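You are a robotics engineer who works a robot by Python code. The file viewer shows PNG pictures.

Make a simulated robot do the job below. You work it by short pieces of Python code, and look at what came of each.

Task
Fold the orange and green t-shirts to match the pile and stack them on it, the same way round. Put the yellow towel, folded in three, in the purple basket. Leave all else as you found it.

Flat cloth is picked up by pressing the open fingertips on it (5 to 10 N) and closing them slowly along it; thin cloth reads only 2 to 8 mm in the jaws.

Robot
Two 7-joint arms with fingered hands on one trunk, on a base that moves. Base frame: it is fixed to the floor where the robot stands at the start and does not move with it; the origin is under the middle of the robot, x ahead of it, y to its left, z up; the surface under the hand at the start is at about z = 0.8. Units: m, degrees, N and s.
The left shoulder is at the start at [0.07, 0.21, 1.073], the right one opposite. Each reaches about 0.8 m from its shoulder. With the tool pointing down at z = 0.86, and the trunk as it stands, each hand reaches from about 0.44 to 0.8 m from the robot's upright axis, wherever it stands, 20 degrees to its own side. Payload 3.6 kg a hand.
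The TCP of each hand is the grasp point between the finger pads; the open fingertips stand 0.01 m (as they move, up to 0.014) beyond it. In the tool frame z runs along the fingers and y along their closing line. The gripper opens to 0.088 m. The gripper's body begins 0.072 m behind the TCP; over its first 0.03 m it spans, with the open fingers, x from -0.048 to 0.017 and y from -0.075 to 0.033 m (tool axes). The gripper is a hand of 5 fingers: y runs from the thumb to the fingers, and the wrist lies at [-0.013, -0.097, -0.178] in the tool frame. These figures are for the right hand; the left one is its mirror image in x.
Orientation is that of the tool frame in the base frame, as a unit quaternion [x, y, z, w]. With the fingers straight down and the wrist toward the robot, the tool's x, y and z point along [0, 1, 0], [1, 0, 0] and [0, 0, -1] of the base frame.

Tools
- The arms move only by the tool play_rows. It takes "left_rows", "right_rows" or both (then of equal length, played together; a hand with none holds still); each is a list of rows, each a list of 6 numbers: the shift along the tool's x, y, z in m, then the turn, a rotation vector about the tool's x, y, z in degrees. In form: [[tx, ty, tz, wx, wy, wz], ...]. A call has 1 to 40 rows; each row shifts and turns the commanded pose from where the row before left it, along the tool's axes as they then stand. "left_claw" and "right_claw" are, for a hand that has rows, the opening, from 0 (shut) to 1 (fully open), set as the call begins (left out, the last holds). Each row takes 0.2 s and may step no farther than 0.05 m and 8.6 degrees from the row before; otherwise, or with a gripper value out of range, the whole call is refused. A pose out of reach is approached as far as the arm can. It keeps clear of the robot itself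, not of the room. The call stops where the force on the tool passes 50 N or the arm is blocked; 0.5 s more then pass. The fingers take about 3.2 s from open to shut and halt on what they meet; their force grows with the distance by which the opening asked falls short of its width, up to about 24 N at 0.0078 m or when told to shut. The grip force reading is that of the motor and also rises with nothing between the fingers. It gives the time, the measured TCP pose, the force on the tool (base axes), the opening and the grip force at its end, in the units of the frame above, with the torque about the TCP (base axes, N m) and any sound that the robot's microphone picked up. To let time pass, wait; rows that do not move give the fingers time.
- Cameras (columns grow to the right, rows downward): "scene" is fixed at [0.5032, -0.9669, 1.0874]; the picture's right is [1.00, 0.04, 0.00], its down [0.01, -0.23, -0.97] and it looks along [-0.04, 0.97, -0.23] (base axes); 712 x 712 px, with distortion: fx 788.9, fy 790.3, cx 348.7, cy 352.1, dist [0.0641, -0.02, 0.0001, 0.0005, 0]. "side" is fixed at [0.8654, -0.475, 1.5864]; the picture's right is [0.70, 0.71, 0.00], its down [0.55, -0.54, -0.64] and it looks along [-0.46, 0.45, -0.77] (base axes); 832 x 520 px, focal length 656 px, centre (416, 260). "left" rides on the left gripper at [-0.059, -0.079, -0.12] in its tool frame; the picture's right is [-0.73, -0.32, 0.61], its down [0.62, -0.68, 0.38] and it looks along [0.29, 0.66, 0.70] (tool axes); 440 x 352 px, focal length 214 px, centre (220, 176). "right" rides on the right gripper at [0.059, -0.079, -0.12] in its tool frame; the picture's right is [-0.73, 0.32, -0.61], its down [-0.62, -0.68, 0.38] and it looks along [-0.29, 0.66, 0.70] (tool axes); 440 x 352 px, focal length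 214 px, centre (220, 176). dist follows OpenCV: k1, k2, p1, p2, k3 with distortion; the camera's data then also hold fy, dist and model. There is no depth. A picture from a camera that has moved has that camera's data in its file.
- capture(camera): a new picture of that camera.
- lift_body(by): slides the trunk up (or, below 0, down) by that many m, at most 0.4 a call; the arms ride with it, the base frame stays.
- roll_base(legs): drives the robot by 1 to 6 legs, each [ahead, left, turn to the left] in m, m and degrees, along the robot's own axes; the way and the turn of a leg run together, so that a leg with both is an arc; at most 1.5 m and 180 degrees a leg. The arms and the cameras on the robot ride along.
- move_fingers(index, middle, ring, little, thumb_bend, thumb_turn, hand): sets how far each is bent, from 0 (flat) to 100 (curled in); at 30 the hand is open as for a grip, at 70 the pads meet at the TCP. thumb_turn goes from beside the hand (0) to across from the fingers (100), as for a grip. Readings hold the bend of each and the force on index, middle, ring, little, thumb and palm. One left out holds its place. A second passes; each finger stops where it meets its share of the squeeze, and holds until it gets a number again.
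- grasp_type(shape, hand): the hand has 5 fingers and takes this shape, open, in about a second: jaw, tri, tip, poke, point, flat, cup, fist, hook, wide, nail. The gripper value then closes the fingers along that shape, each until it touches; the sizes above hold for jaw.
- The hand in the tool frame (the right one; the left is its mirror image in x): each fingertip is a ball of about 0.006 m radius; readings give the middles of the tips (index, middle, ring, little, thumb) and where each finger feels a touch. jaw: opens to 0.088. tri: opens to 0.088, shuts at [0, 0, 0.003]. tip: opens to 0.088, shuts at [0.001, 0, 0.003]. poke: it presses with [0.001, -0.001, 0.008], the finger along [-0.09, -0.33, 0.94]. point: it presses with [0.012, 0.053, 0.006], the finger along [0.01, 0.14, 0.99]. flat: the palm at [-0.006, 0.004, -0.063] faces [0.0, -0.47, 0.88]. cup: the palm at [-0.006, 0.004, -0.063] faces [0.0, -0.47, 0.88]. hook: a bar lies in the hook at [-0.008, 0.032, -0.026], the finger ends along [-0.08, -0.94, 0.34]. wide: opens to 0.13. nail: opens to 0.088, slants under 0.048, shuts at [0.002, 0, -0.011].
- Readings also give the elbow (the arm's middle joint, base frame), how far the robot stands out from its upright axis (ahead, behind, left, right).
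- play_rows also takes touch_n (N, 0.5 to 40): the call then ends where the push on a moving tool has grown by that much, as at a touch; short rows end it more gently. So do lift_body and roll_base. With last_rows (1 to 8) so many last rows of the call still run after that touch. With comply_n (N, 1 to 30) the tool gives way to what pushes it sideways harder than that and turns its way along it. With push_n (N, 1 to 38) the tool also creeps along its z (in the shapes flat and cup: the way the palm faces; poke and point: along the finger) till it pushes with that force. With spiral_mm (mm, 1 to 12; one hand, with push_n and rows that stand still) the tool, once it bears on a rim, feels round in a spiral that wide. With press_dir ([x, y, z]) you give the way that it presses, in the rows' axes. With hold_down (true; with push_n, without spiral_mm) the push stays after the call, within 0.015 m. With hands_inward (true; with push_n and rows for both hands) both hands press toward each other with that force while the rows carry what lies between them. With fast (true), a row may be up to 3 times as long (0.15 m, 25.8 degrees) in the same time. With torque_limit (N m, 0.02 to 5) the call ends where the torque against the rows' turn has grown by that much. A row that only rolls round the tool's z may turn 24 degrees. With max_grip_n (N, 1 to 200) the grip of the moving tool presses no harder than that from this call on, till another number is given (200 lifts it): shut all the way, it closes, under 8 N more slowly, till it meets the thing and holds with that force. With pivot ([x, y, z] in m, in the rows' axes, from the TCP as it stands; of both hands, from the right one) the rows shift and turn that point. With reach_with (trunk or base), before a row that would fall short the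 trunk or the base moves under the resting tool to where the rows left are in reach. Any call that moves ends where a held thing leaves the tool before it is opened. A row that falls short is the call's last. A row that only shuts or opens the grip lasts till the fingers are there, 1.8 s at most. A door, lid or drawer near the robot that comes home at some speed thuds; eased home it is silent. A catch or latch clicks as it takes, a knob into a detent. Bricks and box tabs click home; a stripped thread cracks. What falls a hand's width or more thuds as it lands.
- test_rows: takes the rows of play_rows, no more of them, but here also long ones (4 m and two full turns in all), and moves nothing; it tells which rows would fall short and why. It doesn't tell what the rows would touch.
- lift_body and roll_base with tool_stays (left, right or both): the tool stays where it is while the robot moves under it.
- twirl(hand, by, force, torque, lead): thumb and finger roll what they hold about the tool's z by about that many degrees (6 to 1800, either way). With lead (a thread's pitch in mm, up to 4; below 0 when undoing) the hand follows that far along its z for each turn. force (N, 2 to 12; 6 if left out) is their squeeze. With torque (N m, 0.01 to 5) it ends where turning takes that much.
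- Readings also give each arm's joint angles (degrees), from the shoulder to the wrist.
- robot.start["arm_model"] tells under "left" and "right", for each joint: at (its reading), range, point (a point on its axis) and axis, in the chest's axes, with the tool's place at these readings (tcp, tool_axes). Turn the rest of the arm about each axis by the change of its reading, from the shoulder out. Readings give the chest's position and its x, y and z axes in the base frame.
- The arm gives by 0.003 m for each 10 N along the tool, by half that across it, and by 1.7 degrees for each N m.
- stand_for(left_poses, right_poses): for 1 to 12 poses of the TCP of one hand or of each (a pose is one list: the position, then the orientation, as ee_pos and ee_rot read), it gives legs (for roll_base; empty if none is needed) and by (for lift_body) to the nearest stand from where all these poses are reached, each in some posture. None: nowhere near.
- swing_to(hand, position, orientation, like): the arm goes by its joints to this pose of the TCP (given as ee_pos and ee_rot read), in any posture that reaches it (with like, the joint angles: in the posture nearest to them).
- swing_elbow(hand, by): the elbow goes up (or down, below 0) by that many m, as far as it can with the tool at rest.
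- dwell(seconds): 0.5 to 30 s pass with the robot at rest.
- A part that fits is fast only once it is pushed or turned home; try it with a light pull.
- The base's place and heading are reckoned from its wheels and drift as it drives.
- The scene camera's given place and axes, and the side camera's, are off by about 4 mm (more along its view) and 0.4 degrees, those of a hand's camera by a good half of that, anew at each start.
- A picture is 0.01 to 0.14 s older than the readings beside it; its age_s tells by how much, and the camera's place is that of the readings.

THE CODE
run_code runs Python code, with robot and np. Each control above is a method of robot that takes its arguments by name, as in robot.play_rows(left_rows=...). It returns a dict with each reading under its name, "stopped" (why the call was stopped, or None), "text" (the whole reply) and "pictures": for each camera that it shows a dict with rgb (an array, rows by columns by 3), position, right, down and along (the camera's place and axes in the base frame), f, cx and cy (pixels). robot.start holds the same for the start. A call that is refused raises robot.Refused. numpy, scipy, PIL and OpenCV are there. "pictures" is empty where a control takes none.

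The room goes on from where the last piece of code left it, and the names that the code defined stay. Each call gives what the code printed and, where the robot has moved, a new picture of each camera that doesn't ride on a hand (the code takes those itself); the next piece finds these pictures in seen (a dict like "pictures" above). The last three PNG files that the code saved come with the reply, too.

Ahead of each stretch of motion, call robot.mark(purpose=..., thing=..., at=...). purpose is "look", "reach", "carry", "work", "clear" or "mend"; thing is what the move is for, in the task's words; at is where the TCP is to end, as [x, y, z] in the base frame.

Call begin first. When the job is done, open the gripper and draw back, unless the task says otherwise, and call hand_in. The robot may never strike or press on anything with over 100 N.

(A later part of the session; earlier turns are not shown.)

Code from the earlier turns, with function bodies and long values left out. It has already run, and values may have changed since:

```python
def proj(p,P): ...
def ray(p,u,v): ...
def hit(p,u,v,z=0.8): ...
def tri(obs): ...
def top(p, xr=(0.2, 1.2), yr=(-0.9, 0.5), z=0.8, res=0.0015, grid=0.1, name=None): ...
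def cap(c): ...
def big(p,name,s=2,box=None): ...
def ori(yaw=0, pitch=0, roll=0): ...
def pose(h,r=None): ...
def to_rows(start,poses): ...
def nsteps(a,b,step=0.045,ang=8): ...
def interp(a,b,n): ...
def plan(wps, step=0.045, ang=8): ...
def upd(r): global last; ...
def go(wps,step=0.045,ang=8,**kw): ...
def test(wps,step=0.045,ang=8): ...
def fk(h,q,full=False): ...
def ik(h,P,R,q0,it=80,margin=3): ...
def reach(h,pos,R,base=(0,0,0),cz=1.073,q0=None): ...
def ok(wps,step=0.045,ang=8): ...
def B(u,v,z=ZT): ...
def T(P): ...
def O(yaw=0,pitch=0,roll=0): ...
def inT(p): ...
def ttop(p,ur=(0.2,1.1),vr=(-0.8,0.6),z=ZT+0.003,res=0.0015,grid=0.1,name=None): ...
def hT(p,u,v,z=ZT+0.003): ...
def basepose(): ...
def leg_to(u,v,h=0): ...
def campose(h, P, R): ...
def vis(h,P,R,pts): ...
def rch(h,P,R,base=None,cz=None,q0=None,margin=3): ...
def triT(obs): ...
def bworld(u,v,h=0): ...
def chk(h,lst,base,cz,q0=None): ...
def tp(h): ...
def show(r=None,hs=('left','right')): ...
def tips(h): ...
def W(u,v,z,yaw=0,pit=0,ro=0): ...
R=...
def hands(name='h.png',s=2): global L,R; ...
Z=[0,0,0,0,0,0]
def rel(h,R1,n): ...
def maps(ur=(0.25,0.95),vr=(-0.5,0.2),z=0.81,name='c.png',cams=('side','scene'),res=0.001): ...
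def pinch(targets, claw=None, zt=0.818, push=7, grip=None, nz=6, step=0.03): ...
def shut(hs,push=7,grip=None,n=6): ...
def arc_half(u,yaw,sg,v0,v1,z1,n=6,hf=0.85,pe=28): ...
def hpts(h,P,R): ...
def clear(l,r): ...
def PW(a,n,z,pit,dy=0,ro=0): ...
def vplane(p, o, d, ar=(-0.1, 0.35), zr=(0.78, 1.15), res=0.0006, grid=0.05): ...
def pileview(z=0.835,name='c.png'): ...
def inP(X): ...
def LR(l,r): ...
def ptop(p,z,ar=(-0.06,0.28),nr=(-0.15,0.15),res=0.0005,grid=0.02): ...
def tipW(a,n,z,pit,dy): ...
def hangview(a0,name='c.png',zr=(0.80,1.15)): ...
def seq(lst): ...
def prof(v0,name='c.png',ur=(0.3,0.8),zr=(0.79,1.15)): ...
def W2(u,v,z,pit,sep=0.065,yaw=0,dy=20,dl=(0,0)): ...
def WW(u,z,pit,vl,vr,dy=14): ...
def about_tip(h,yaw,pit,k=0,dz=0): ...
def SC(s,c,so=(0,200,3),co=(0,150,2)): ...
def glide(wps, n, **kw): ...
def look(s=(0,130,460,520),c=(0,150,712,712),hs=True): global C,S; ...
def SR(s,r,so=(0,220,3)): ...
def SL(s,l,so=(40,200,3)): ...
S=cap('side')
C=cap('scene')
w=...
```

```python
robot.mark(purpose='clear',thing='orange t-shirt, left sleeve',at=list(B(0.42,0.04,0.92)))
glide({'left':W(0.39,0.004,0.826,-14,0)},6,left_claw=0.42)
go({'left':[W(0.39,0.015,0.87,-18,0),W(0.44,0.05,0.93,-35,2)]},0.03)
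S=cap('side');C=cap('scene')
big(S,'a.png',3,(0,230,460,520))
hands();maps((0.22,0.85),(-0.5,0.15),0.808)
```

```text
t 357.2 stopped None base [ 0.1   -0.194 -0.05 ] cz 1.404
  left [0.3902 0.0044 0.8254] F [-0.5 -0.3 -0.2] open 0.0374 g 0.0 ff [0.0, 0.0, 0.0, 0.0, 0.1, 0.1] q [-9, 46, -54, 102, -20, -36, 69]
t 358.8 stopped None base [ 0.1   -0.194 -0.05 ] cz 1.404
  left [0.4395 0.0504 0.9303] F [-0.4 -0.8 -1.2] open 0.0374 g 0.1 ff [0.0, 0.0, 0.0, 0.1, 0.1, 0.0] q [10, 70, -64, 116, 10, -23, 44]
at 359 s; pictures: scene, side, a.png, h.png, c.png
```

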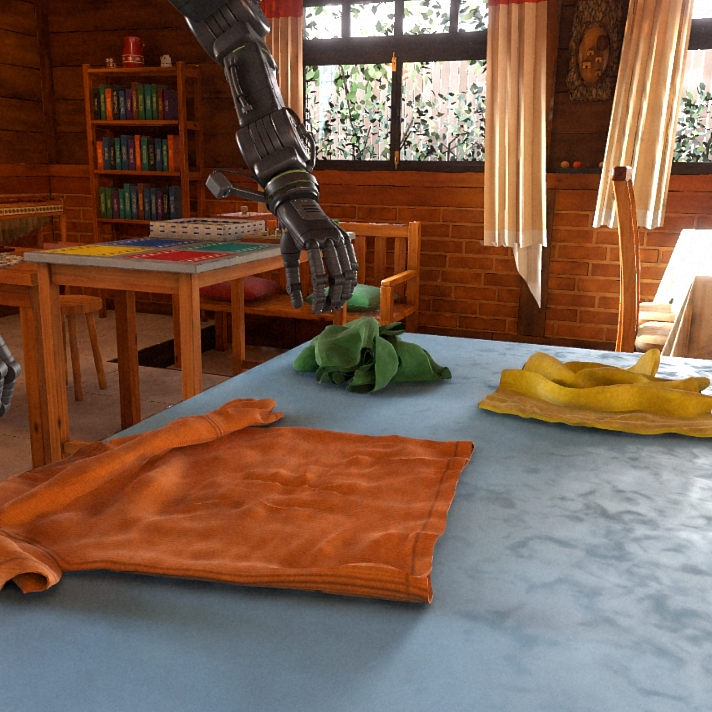

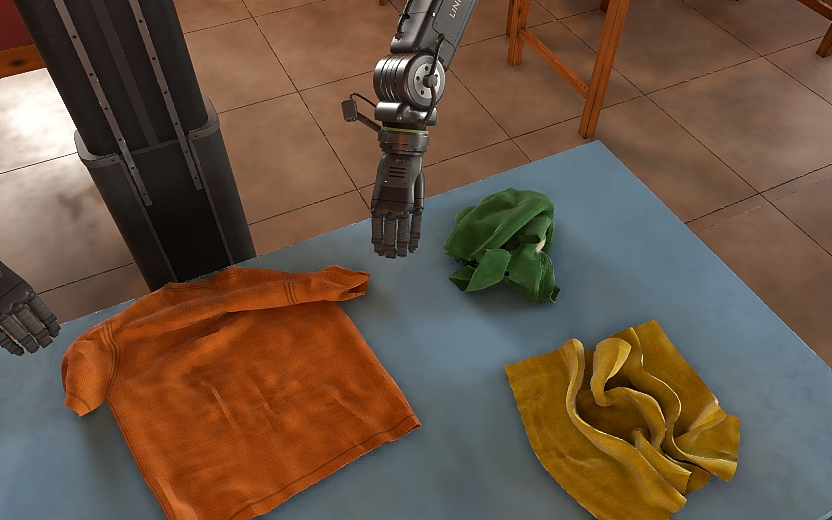

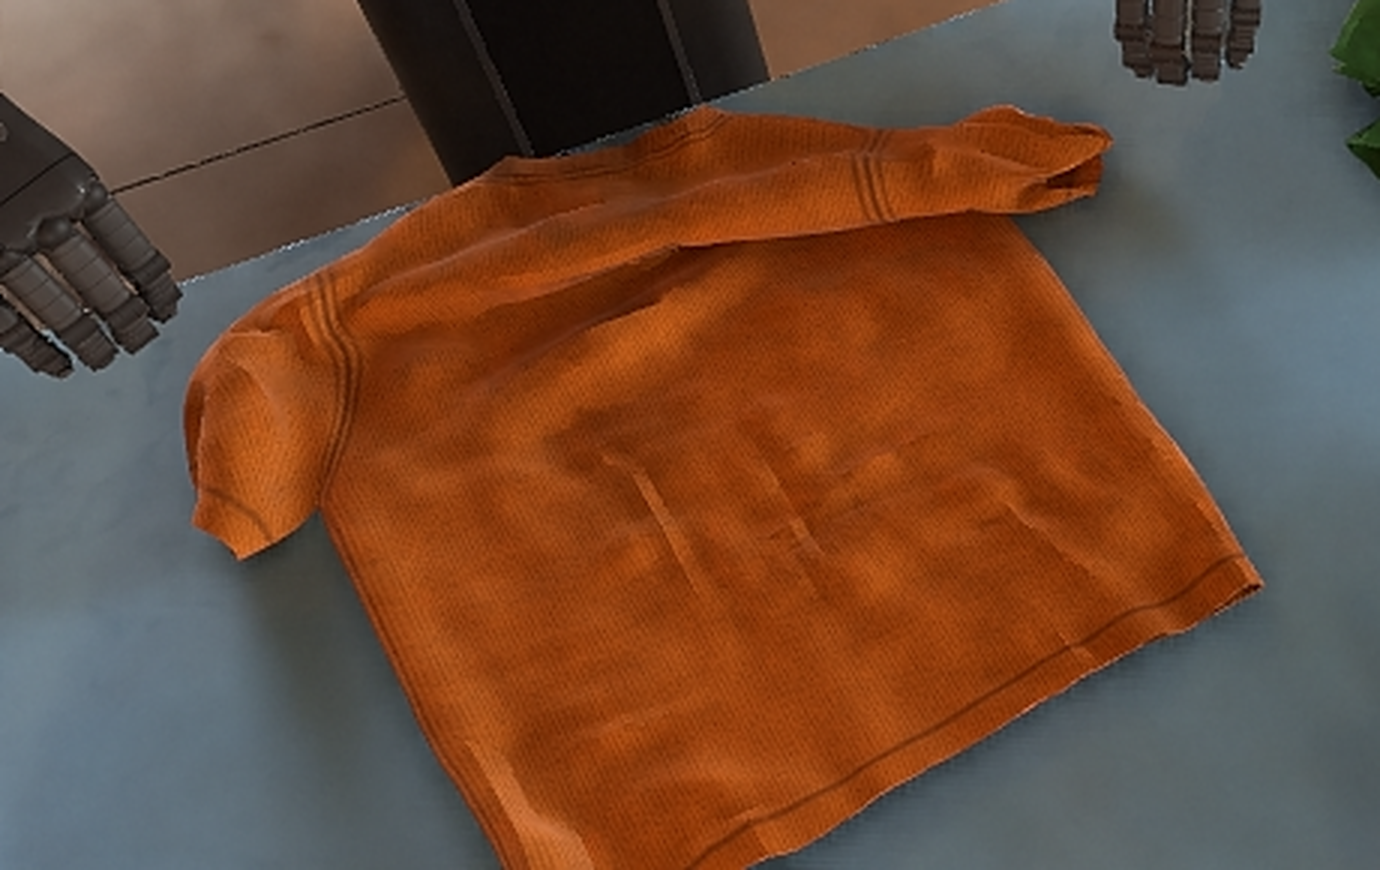

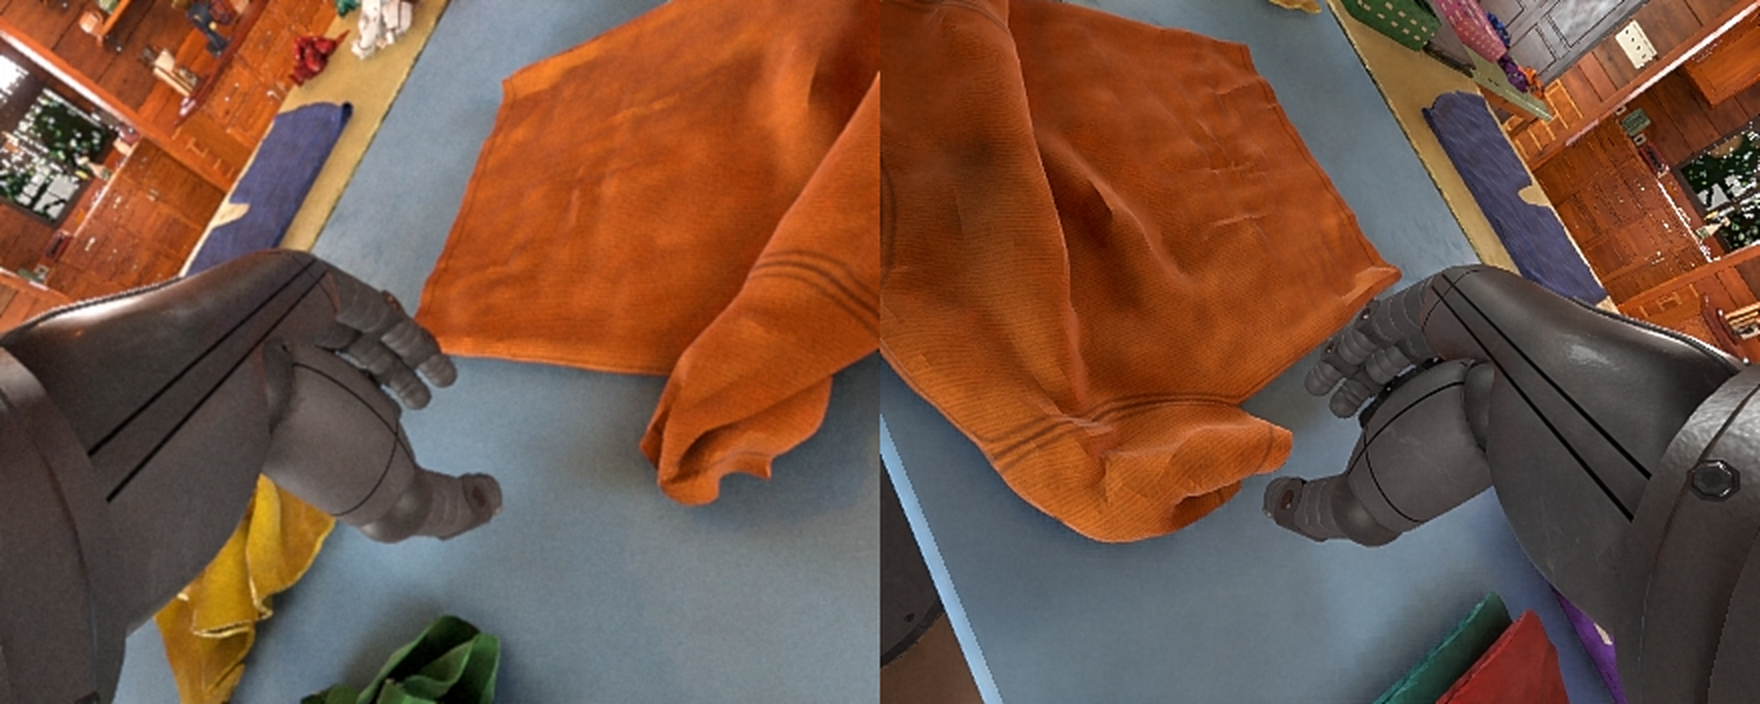

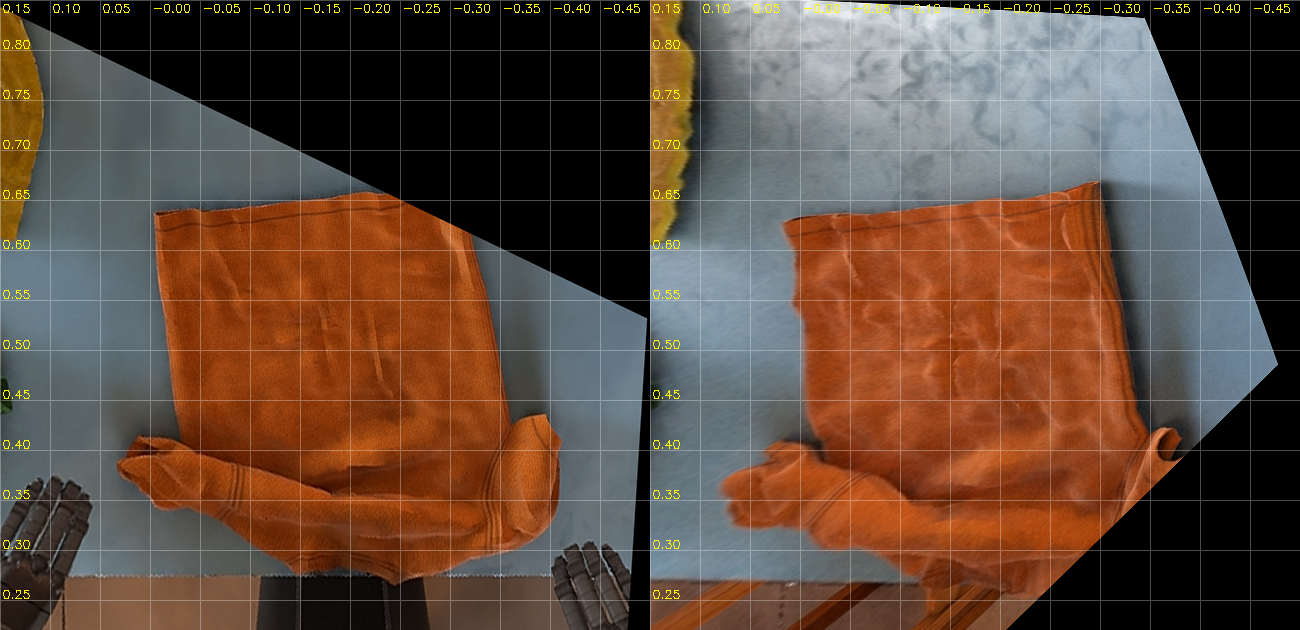

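```python
Ll=[(0.62,-0.03,0.815,-75,2),(0.70,-0.04,0.82,-80,2),(0.69,-0.11,0.87,-80,-12),(0.69,-0.19,0.83,-80,-28)]
Rl=[(0.31,-0.135,0.815,20,2),(0.37,0.04,0.815,70,2),(0.37,-0.11,0.94,75,14),(0.37,-0.27,0.835,80,28)]
# right fold: right hand at hem, left hand at sleeve
Rr=[(0.66,-0.31,0.815,80,2),(0.66,-0.25,0.87,80,-12),(0.66,-0.18,0.83,80,-28)]
Lr=[(0.38,-0.42,0.815,-70,2),(0.38,-0.28,0.94,-75,14),(0.38,-0.13,0.835,-80,28)]
for bu in (0.10,0.05,0.0):
  for cz in (1.40,1.33,1.26):
    b=(bu,-0.194,0)
    print(bu,cz,chk('left',Ll,b,cz)[0],chk('right',Rl,b,cz)[0],chk('right',Rr,b,cz)[0],chk('left',Lr,b,cz)[0])
```

```text
0.1 1.4 #... #### ... ###
0.1 1.33 #.#. #### ##. ###
0.1 1.26 ###. #### ### ###
0.05 1.4 .... #### ... ###
0.05 1.33 #... #### ... ###
0.05 1.26 #... #### ##. ###
0.0 1.4 .... #.## ... .##
0.0 1.33 .... #### ... ###
0.0 1.26 #... #### ... ###
at 359 s; pictures: none, as the robot has not moved
```

```python
for cz in (1.24,1.22,1.20):
    b=(0.10,-0.194,0)
    print(cz,chk('left',Ll,b,cz)[0],chk('right',Rl,b,cz),chk('right',Rr,b,cz)[0],chk('left',Lr,b,cz)[0],chk('right',Rl[:1],b,cz))
```

```text
1.24 ###. ('####', array([  46.,   63., -107.,  120.,   16.,    8.,   20.])) ### ### ('#', array([-31.,   4., -54., 123., -41., -65.,  30.]))
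1.22 #### ('####', array([  50.,   65., -109.,  124.,   15.,    6.,   22.])) ### ### ('#', array([-33.,   2., -54., 126., -41., -66.,  25.]))
1.2 #### ('####', array([  55.,   67., -111.,  128.,   14.,    5.,   25.])) ### ### ('#', array([-35.,   0., -54., 130., -42., -68.,  21.]))
at 359 s; pictures: none, as the robot has not moved
```

```python
robot.mark(purpose='reach',thing='orange t-shirt, left hem corner and left shoulder',at=list(B(0.615,-0.032,0.816)))
w={'left':[W(0.52,0.02,1.0,-58,2),W(0.585,-0.02,1.03,-78,2)],'right':[W(0.34,-0.27,0.99,55,2),W(0.302,-0.15,1.03,78,2)]}
if ok(w,0.04,10):
    go(w,0.04,8,left_claw=0.38,right_claw=0.3)
    upd(robot.lift_body(by=-0.16));show()
    hands()
    S=cap('side');big(S,'a.png',3,(0,230,460,520))
```

```text
t 361.2 stopped None base [ 0.1   -0.194 -0.05 ] cz 1.4035
  left [ 0.5856 -0.0201  1.0294] F [-0.7 -0.7 -0.4] open 0.0328 g 0.0 ff [0.1, 0.1, 0.0, 0.0, 0.1, 0.0] q [61, 53, -86, 93, 102, -43, -53]
  right [ 0.3003 -0.1502  1.031 ] F [ 0.6 -0.5 -0.2] open 0.026 g 0.0 ff [0.1, 0.1, 0.0, 0.0, 0.1, 0.1] q [20, 32, -79, 137, 19, -68, 10]
t 363.8 stopped None base [ 0.1   -0.194 -0.05 ] cz 1.2438
  left [ 0.5858 -0.0202  0.8699] F [-0.5 -0.6  0.4] open 0.0328 g 0.1 ff [0.0, 0.1, 0.0, 0.1, 0.1, 0.0] q [62, 53, -87, 93, 103, -43, -53]
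  right [ 0.3005 -0.1502  0.8715] F [ 0.8 -0.8  0.1] open 0.026 g 0.0 ff [0.1, 0.1, 0.0, 0.0, 0.0, 0.0] q [20, 33, -80, 137, 19, -68, 11]
at 364 s; pictures: scene, side, h.png, a.png
```

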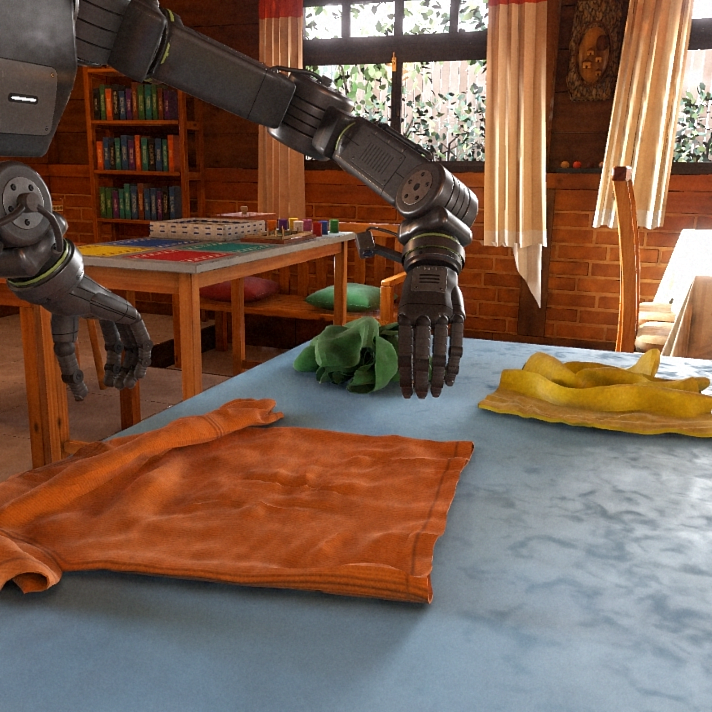

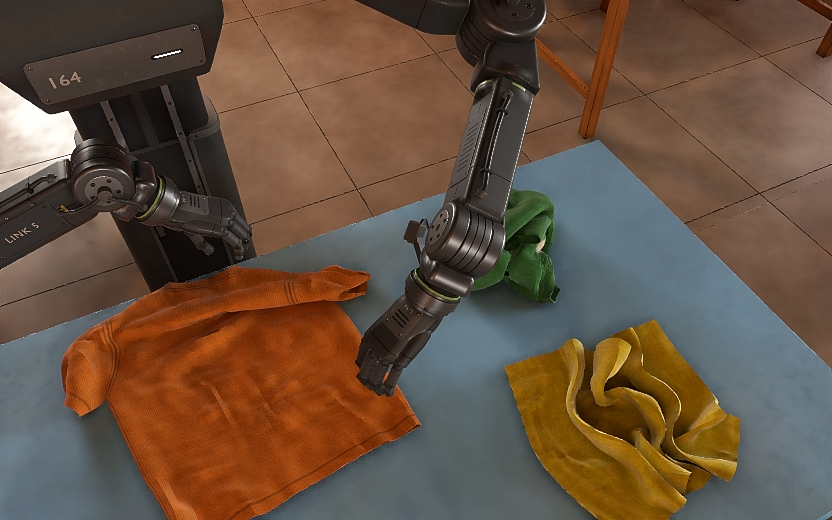

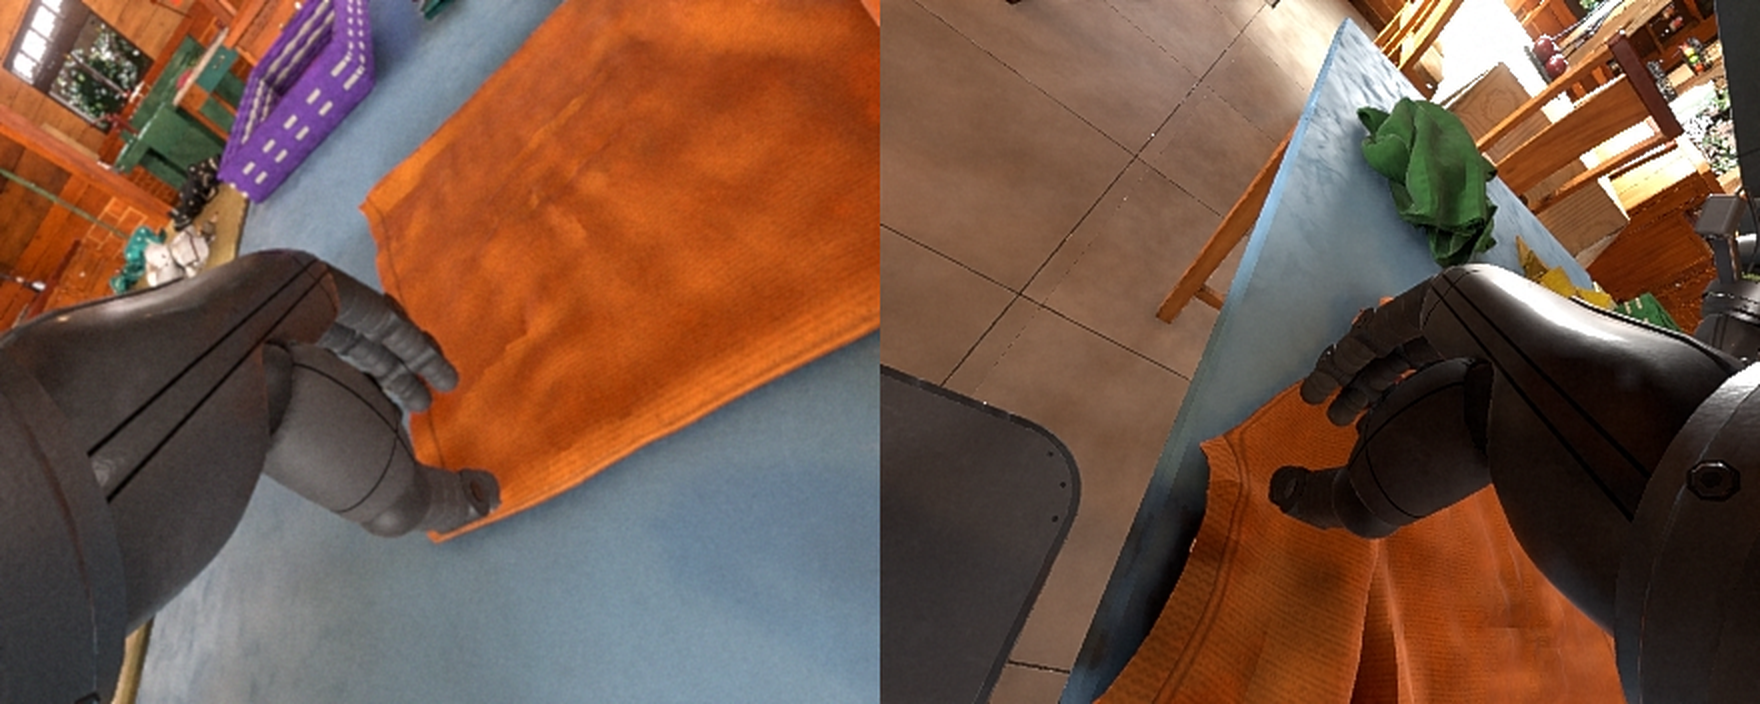

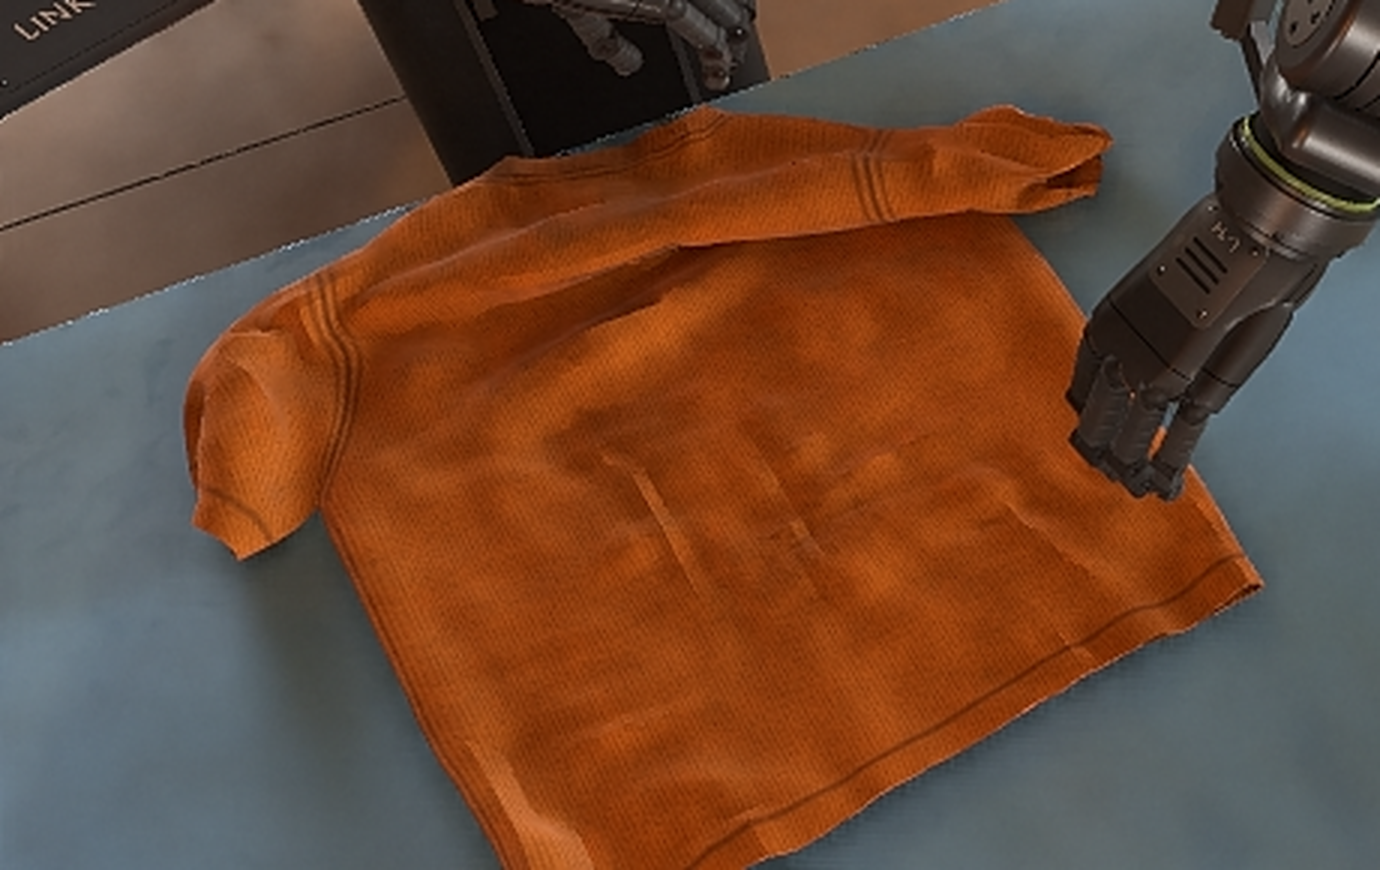

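```python
w={'left':[W(0.604,-0.037,0.835,-82,2),W(0.606,-0.038,0.816,-82,2)],'right':[W(0.301,-0.143,0.835,78,2),W(0.301,-0.143,0.816,78,2)]}
if ok(w,0.03):
    go(w,0.03)
    upd(robot.play_rows(left_rows=[Z]*5,right_rows=[Z]*5,push_n=7,hold_down=True));show()
    print(tips('left'),tips('right'))
    shut(['left'],grip=12);show()
    robot.mark(purpose='work',thing='orange t-shirt, pull the pleat out',at=list(B(0.66,-0.036,0.825)))
    go({'left':[W(0.625,-0.038,0.825,-82,2),W(0.66,-0.04,0.825,-84,2)]},0.012);show()
    hands();maps((0.22,0.85),(-0.5,0.15),0.808)
```

```text
t 364.9 stopped None base [ 0.1   -0.194 -0.05 ] cz 1.2438
  left [ 0.6051 -0.0385  0.8153] F [-0.3 -0.2  0.5] open 0.0328 g 0.1 ff [0.1, 0.0, 0.0, 0.0, 0.0, 0.0] q [56, 42, -84, 78, 107, -45, -66]
  right [ 0.3014 -0.1434  0.8154] F [ 0.9  0.3 -0.1] open 0.026 g 0.0 ff [0.1, 0.0, 0.0, 0.0, 0.1, 0.0] q [17, 32, -82, 127, 15, -58, 8]
t 366.5 stopped None base [ 0.1   -0.194 -0.05 ] cz 1.2438
  left [ 0.6053 -0.0384  0.8115] F [-0.9 -0.   7.6] open 0.0332 g 0.1 ff [0.1, 0.1, 0.0, 0.0, 0.1, 0.1] q [56, 42, -84, 77, 107, -45, -67]
  right [ 0.301  -0.1431  0.8114] F [ 1.  -0.9  6.5] open 0.0268 g 0.0 ff [0.0, 0.1, 0.0, 0.0, 0.0, 0.0] q [17, 32, -82, 126, 15, -58, 8]
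[[ 0.6026 -0.0607  0.8093]
 [ 0.6177 -0.0603  0.8092]
 [ 0.6315 -0.0573  0.811 ]
 [ 0.6444 -0.0576  0.8224]
 [ 0.6016 -0.0151  0.8086]] [[ 0.3001 -0.1229  0.8079]
 [ 0.3144 -0.1267  0.8082]
 [ 0.328  -0.1283  0.8117]
 [ 0.3406 -0.1293  0.823 ]
 [ 0.2967 -0.1621  0.8083]]
t 369.9 stopped None base [ 0.1   -0.194 -0.05 ] cz 1.2439
  left [ 0.6057 -0.0388  0.8117] F [-1.4  0.5  7.7] open 0.0 g 11.7 ff [0.0, 0.0, 0.1, 0.0, 0.0, 0.1] q [56, 42, -84, 76, 107, -45, -67]
t 369.9 stopped None base [ 0.1   -0.194 -0.05 ] cz 1.2439
  left [ 0.6057 -0.0388  0.8117] F [-1.4  0.5  7.7] open 0.0 g 11.7 ff [0.0, 0.0, 0.1, 0.0, 0.0, 0.1] q [56, 42, -84, 76, 107, -45, -67]
  right [ 0.3009 -0.1429  0.8118] F [ 1.4 -0.6  6.2] open 0.0251 g 0.1 ff [0.0, 0.0, 0.1, 0.1, 0.1, 0.0] q [17, 32, -82, 126, 15, -58, 8]
t 371.7 stopped None base [ 0.1   -0.194 -0.05 ] cz 1.2437
  left [ 0.6596 -0.0396  0.8231] F [-1.2 -1.1 -0.1] open 0.0 g 11.8 ff [0.0, 0.0, 0.1, 0.0, 0.0, 0.1] q [58, 33, -80, 60, 111, -54, -76]
t 371.7 stopped None base [ 0.1   -0.194 -0.05 ] cz 1.2437
  left [ 0.6596 -0.0396  0.8231] F [-1.2 -1.1 -0.1] open 0.0 g 11.8 ff [0.0, 0.0, 0.1, 0.0, 0.0, 0.1] q [58, 33, -80, 60, 111, -54, -76]
  right [ 0.3011 -0.1427  0.8113] F [ 1.  -1.1  6.5] open 0.0275 g 0.0 ff [0.0, 0.0, 0.1, 0.0, 0.1, 0.2] q [16, 32, -82, 126, 15, -58, 8]
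at 372 s; pictures: scene, side, h.png, c.png
```

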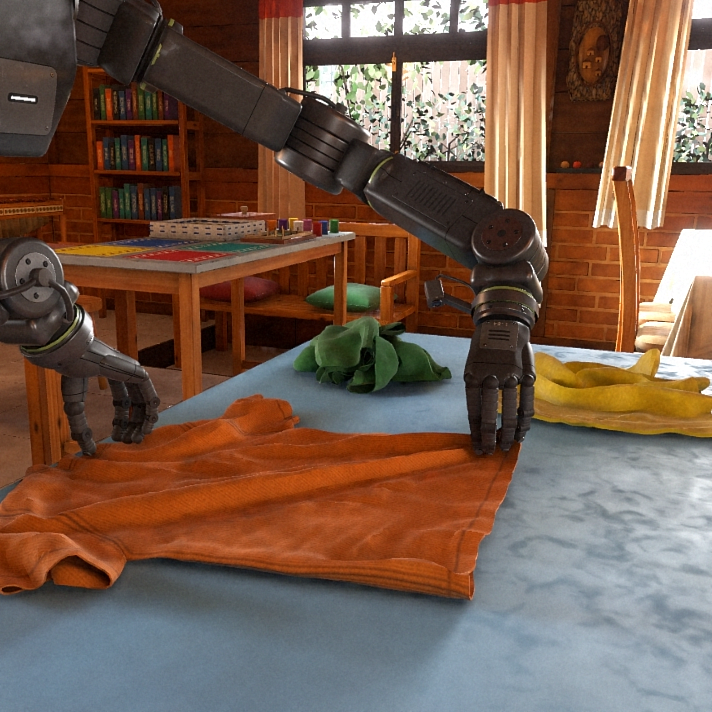

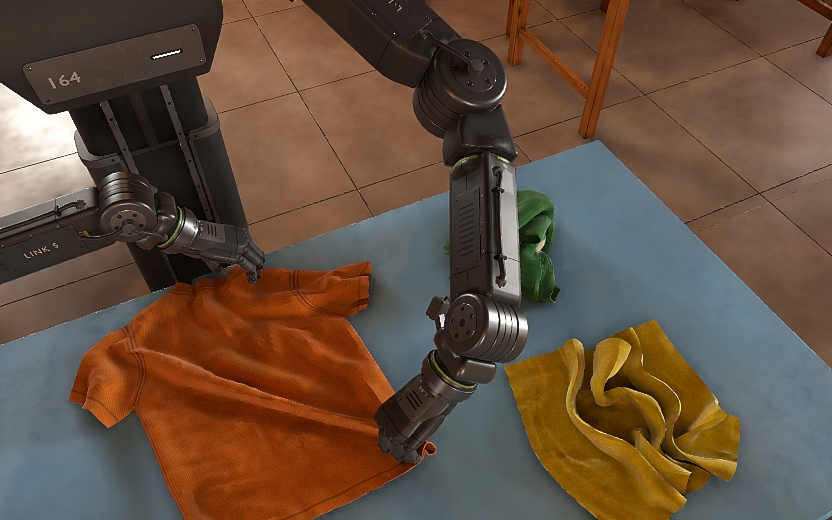

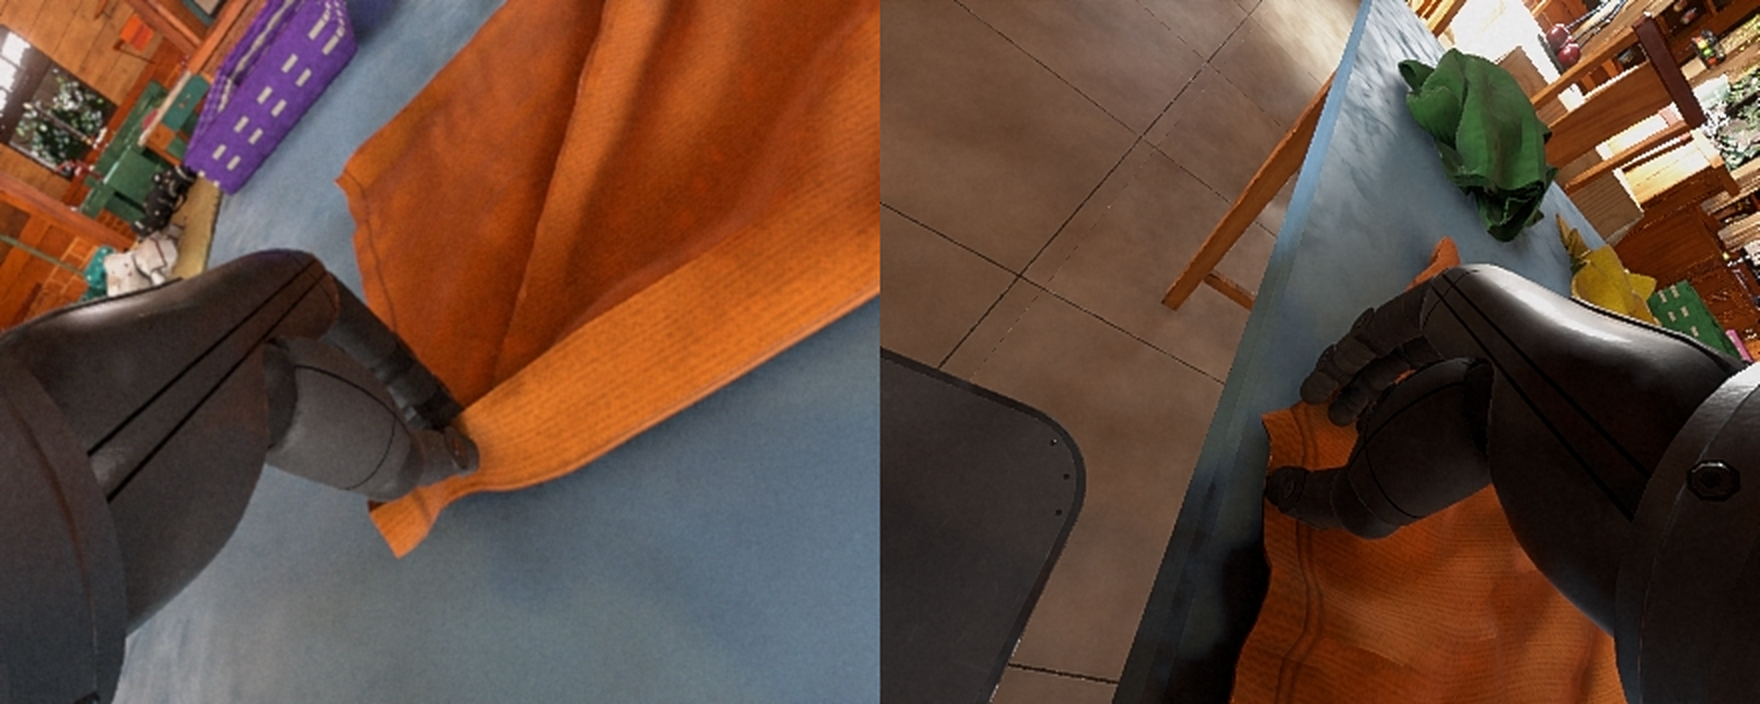

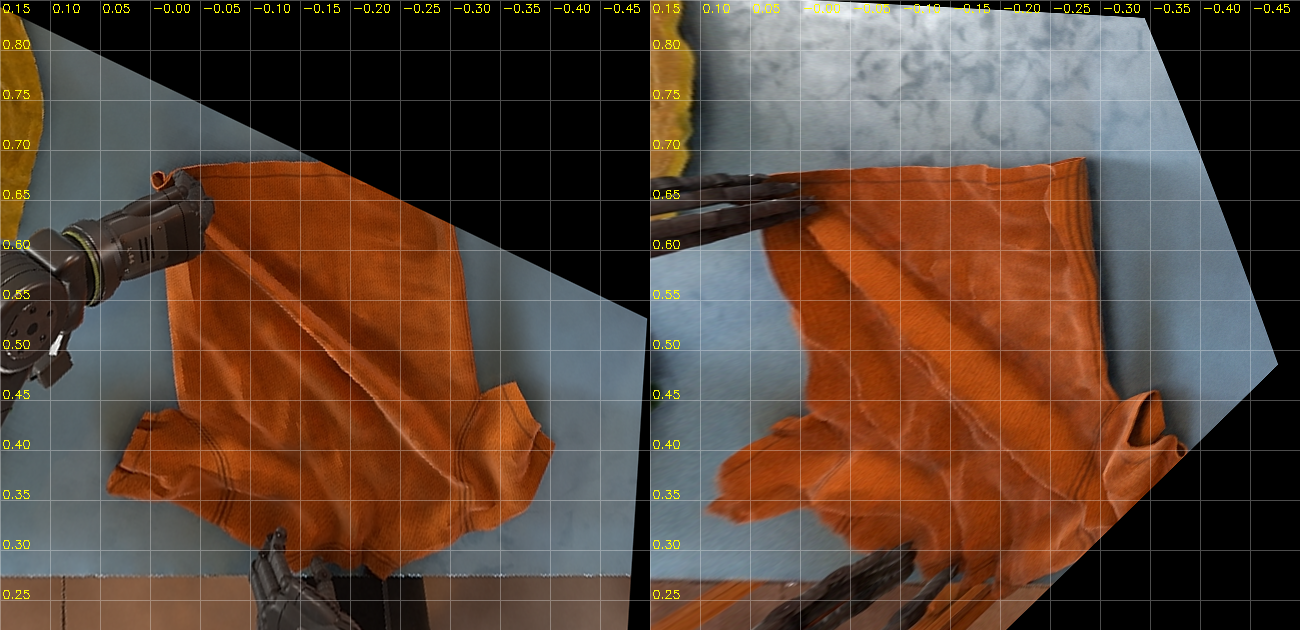

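```python
robot.mark(purpose='reach',thing='orange t-shirt, right hem corner',at=list(B(0.66,-0.272,0.816)))
w={'right':[W(0.31,-0.15,0.87,78,2),W(0.45,-0.22,0.90,80,2),W(0.645,-0.275,0.875,82,2)]}
print([clear(pose('left'),b) for b in w['right']])
if ok(w,0.04):
    go(w,0.04,right_claw=0.38)
    hands()
    ttop(R,(0.55,0.75),(-0.38,-0.18),0.81,0.0004,0.02,'a.png');print(tips('right'))
```

```text
[0.262, 0.201, 0.173]
t 374.9 stopped None base [ 0.1   -0.194 -0.05 ] cz 1.2438
  right [ 0.6451 -0.2758  0.8714] F [ 0.2 -0.3  0.7] open 0.031 g 0.1 ff [0.0, 0.0, 0.0, 0.1, 0.0, 0.1] q [51, 31, -62, 75, 88, -61, -54]
[[ 0.6431 -0.2529  0.8683]
 [ 0.6578 -0.2549  0.8692]
 [ 0.6714 -0.2558  0.8717]
 [ 0.6835 -0.257   0.8828]
 [ 0.6423 -0.2998  0.8677]]
at 375 s; pictures: scene, side, h.png, a.png
```

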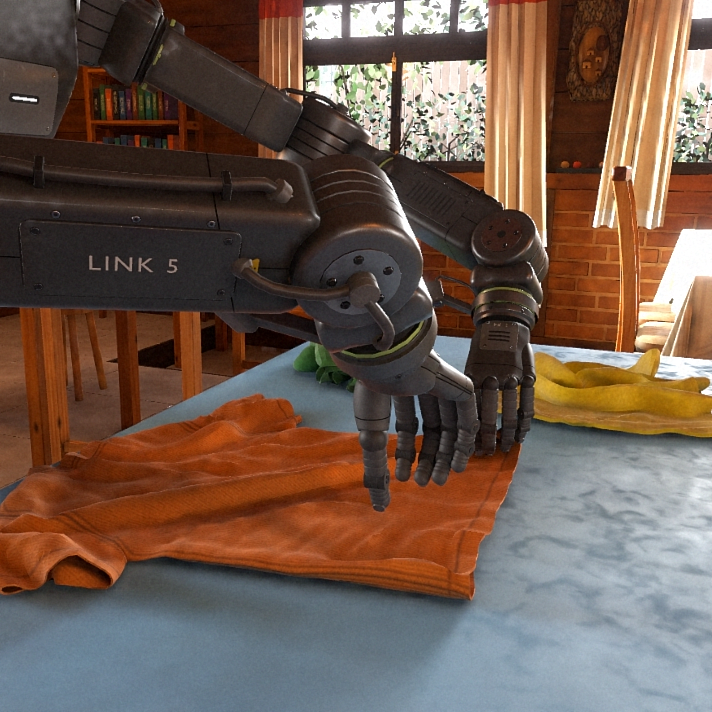

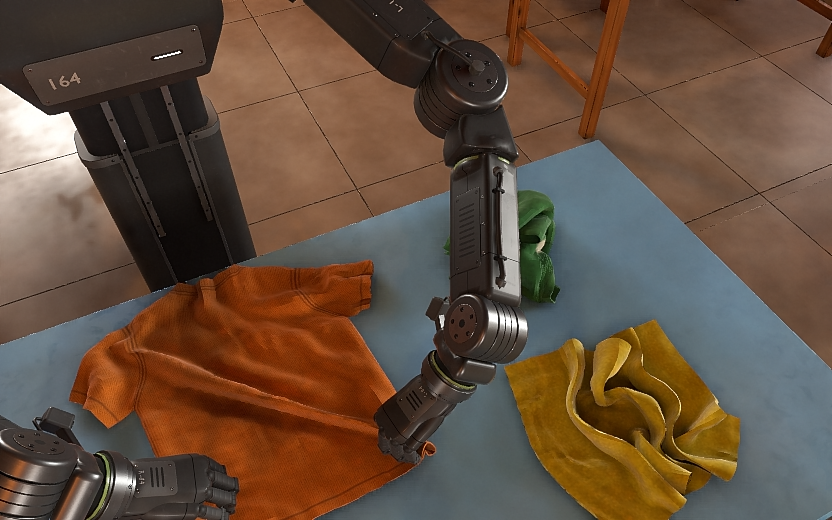

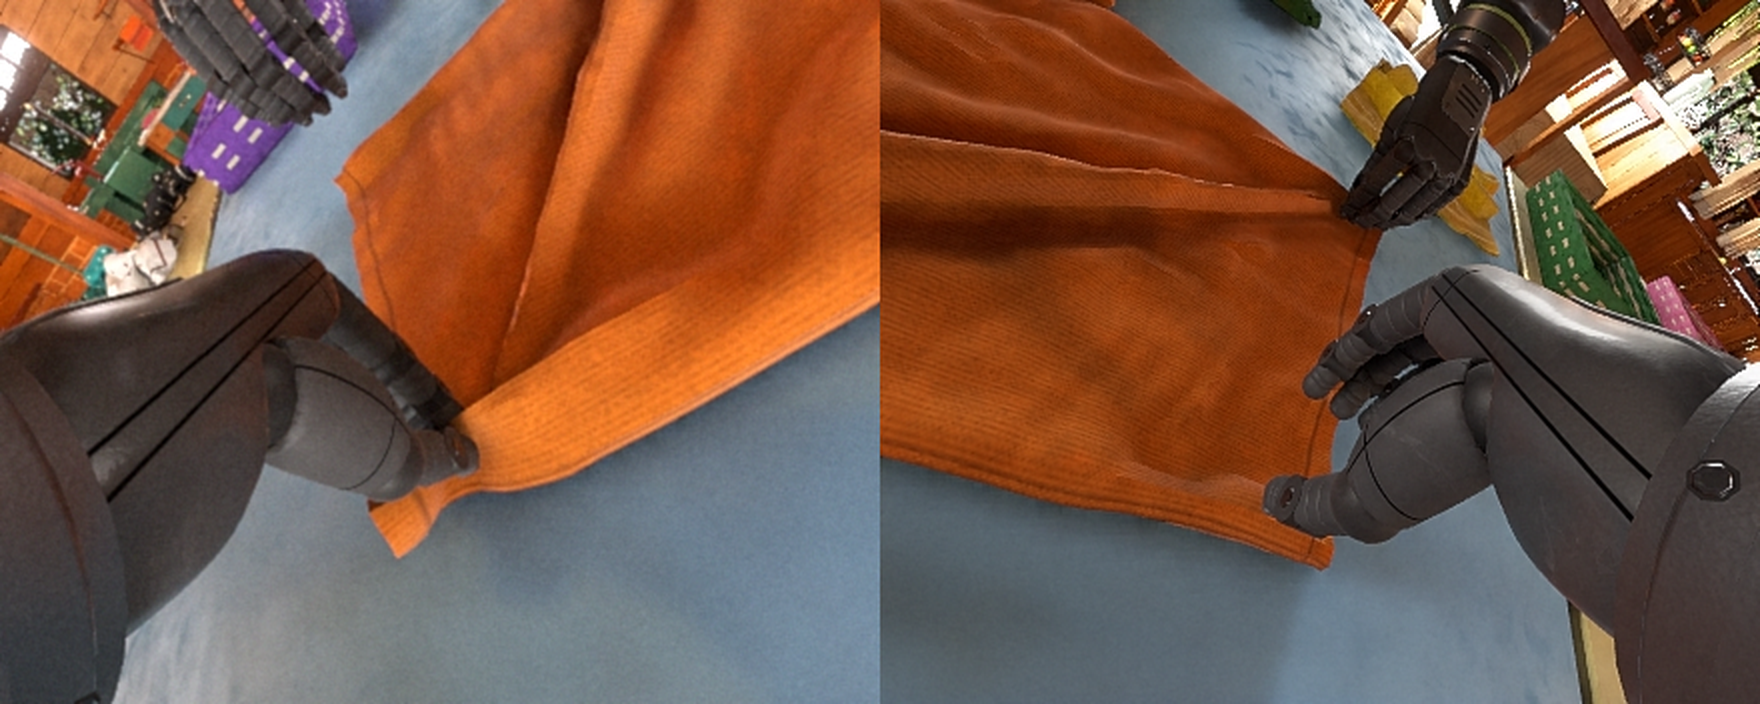

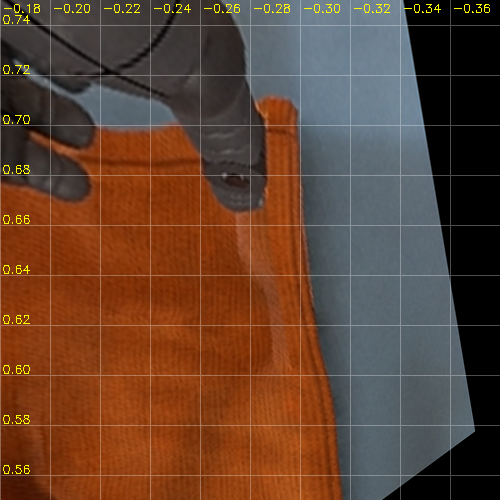

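```python
go({'right':[W(0.667,-0.271,0.835,82,2),W(0.668,-0.27,0.816,82,2)]},0.03)
upd(robot.play_rows(right_rows=[Z]*5,push_n=7));show(hs=('right',))
shut(['right'],grip=12)
robot.mark(purpose='work',thing='orange t-shirt, stretch the hem',at=list(B(0.695,-0.295,0.822)))
w={'left':[W(0.668,-0.045,0.825,-84,2),W(0.688,-0.055,0.823,-84,2)],'right':[W(0.675,-0.28,0.825,82,2),W(0.697,-0.297,0.823,84,2)]}
if ok(w,0.012):
    go(w,0.012)
    hands();maps((0.22,0.85),(-0.5,0.15),0.808)
```

```text
t 376.8 stopped None base [ 0.1   -0.194 -0.05 ] cz 1.2438
  right [ 0.6687 -0.2698  0.8169] F [ 0.4 -0.4 -0.1] open 0.031 g 0.1 ff [0.0, 0.0, 0.0, 0.1, 0.0, 0.0] q [50, 22, -61, 58, 89, -58, -66]
t 378.1 stopped None base [ 0.1   -0.194 -0.05 ] cz 1.2438
  right [ 0.6687 -0.2703  0.8116] F [-1.1 -0.9  6. ] open 0.0341 g 0.0 ff [0.1, 0.1, 0.1, 0.0, 0.0, 0.0] q [50, 22, -61, 56, 89, -58, -67]
t 381.3 stopped None base [ 0.1   -0.194 -0.05 ] cz 1.2438
  right [ 0.669  -0.2701  0.8121] F [ 0.1 -0.9  7.2] open 0.0 g 11.6 ff [0.0, 0.0, 0.1, 0.0, 0.0, 0.0] q [50, 22, -61, 56, 89, -58, -67]
t 383.0 stopped None base [ 0.1   -0.194 -0.05 ] cz 1.2438
  left [ 0.6882 -0.0556  0.8233] F [-0.8 -2.3 -0.7] open 0.0 g 12.1 ff [0.1, 0.0, 0.0, 0.0, 0.0, 0.0] q [60, 25, -78, 47, 112, -57, -81]
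  right [ 0.6969 -0.2967  0.8203] F [-0.2  1.3 -0.9] open 0.0 g 12.1 ff [0.0, 0.0, 0.0, 0.0, 0.1, 0.0] q [54, 18, -58, 42, 93, -64, -79]
at 383 s; pictures: scene, side, h.png, c.png
```

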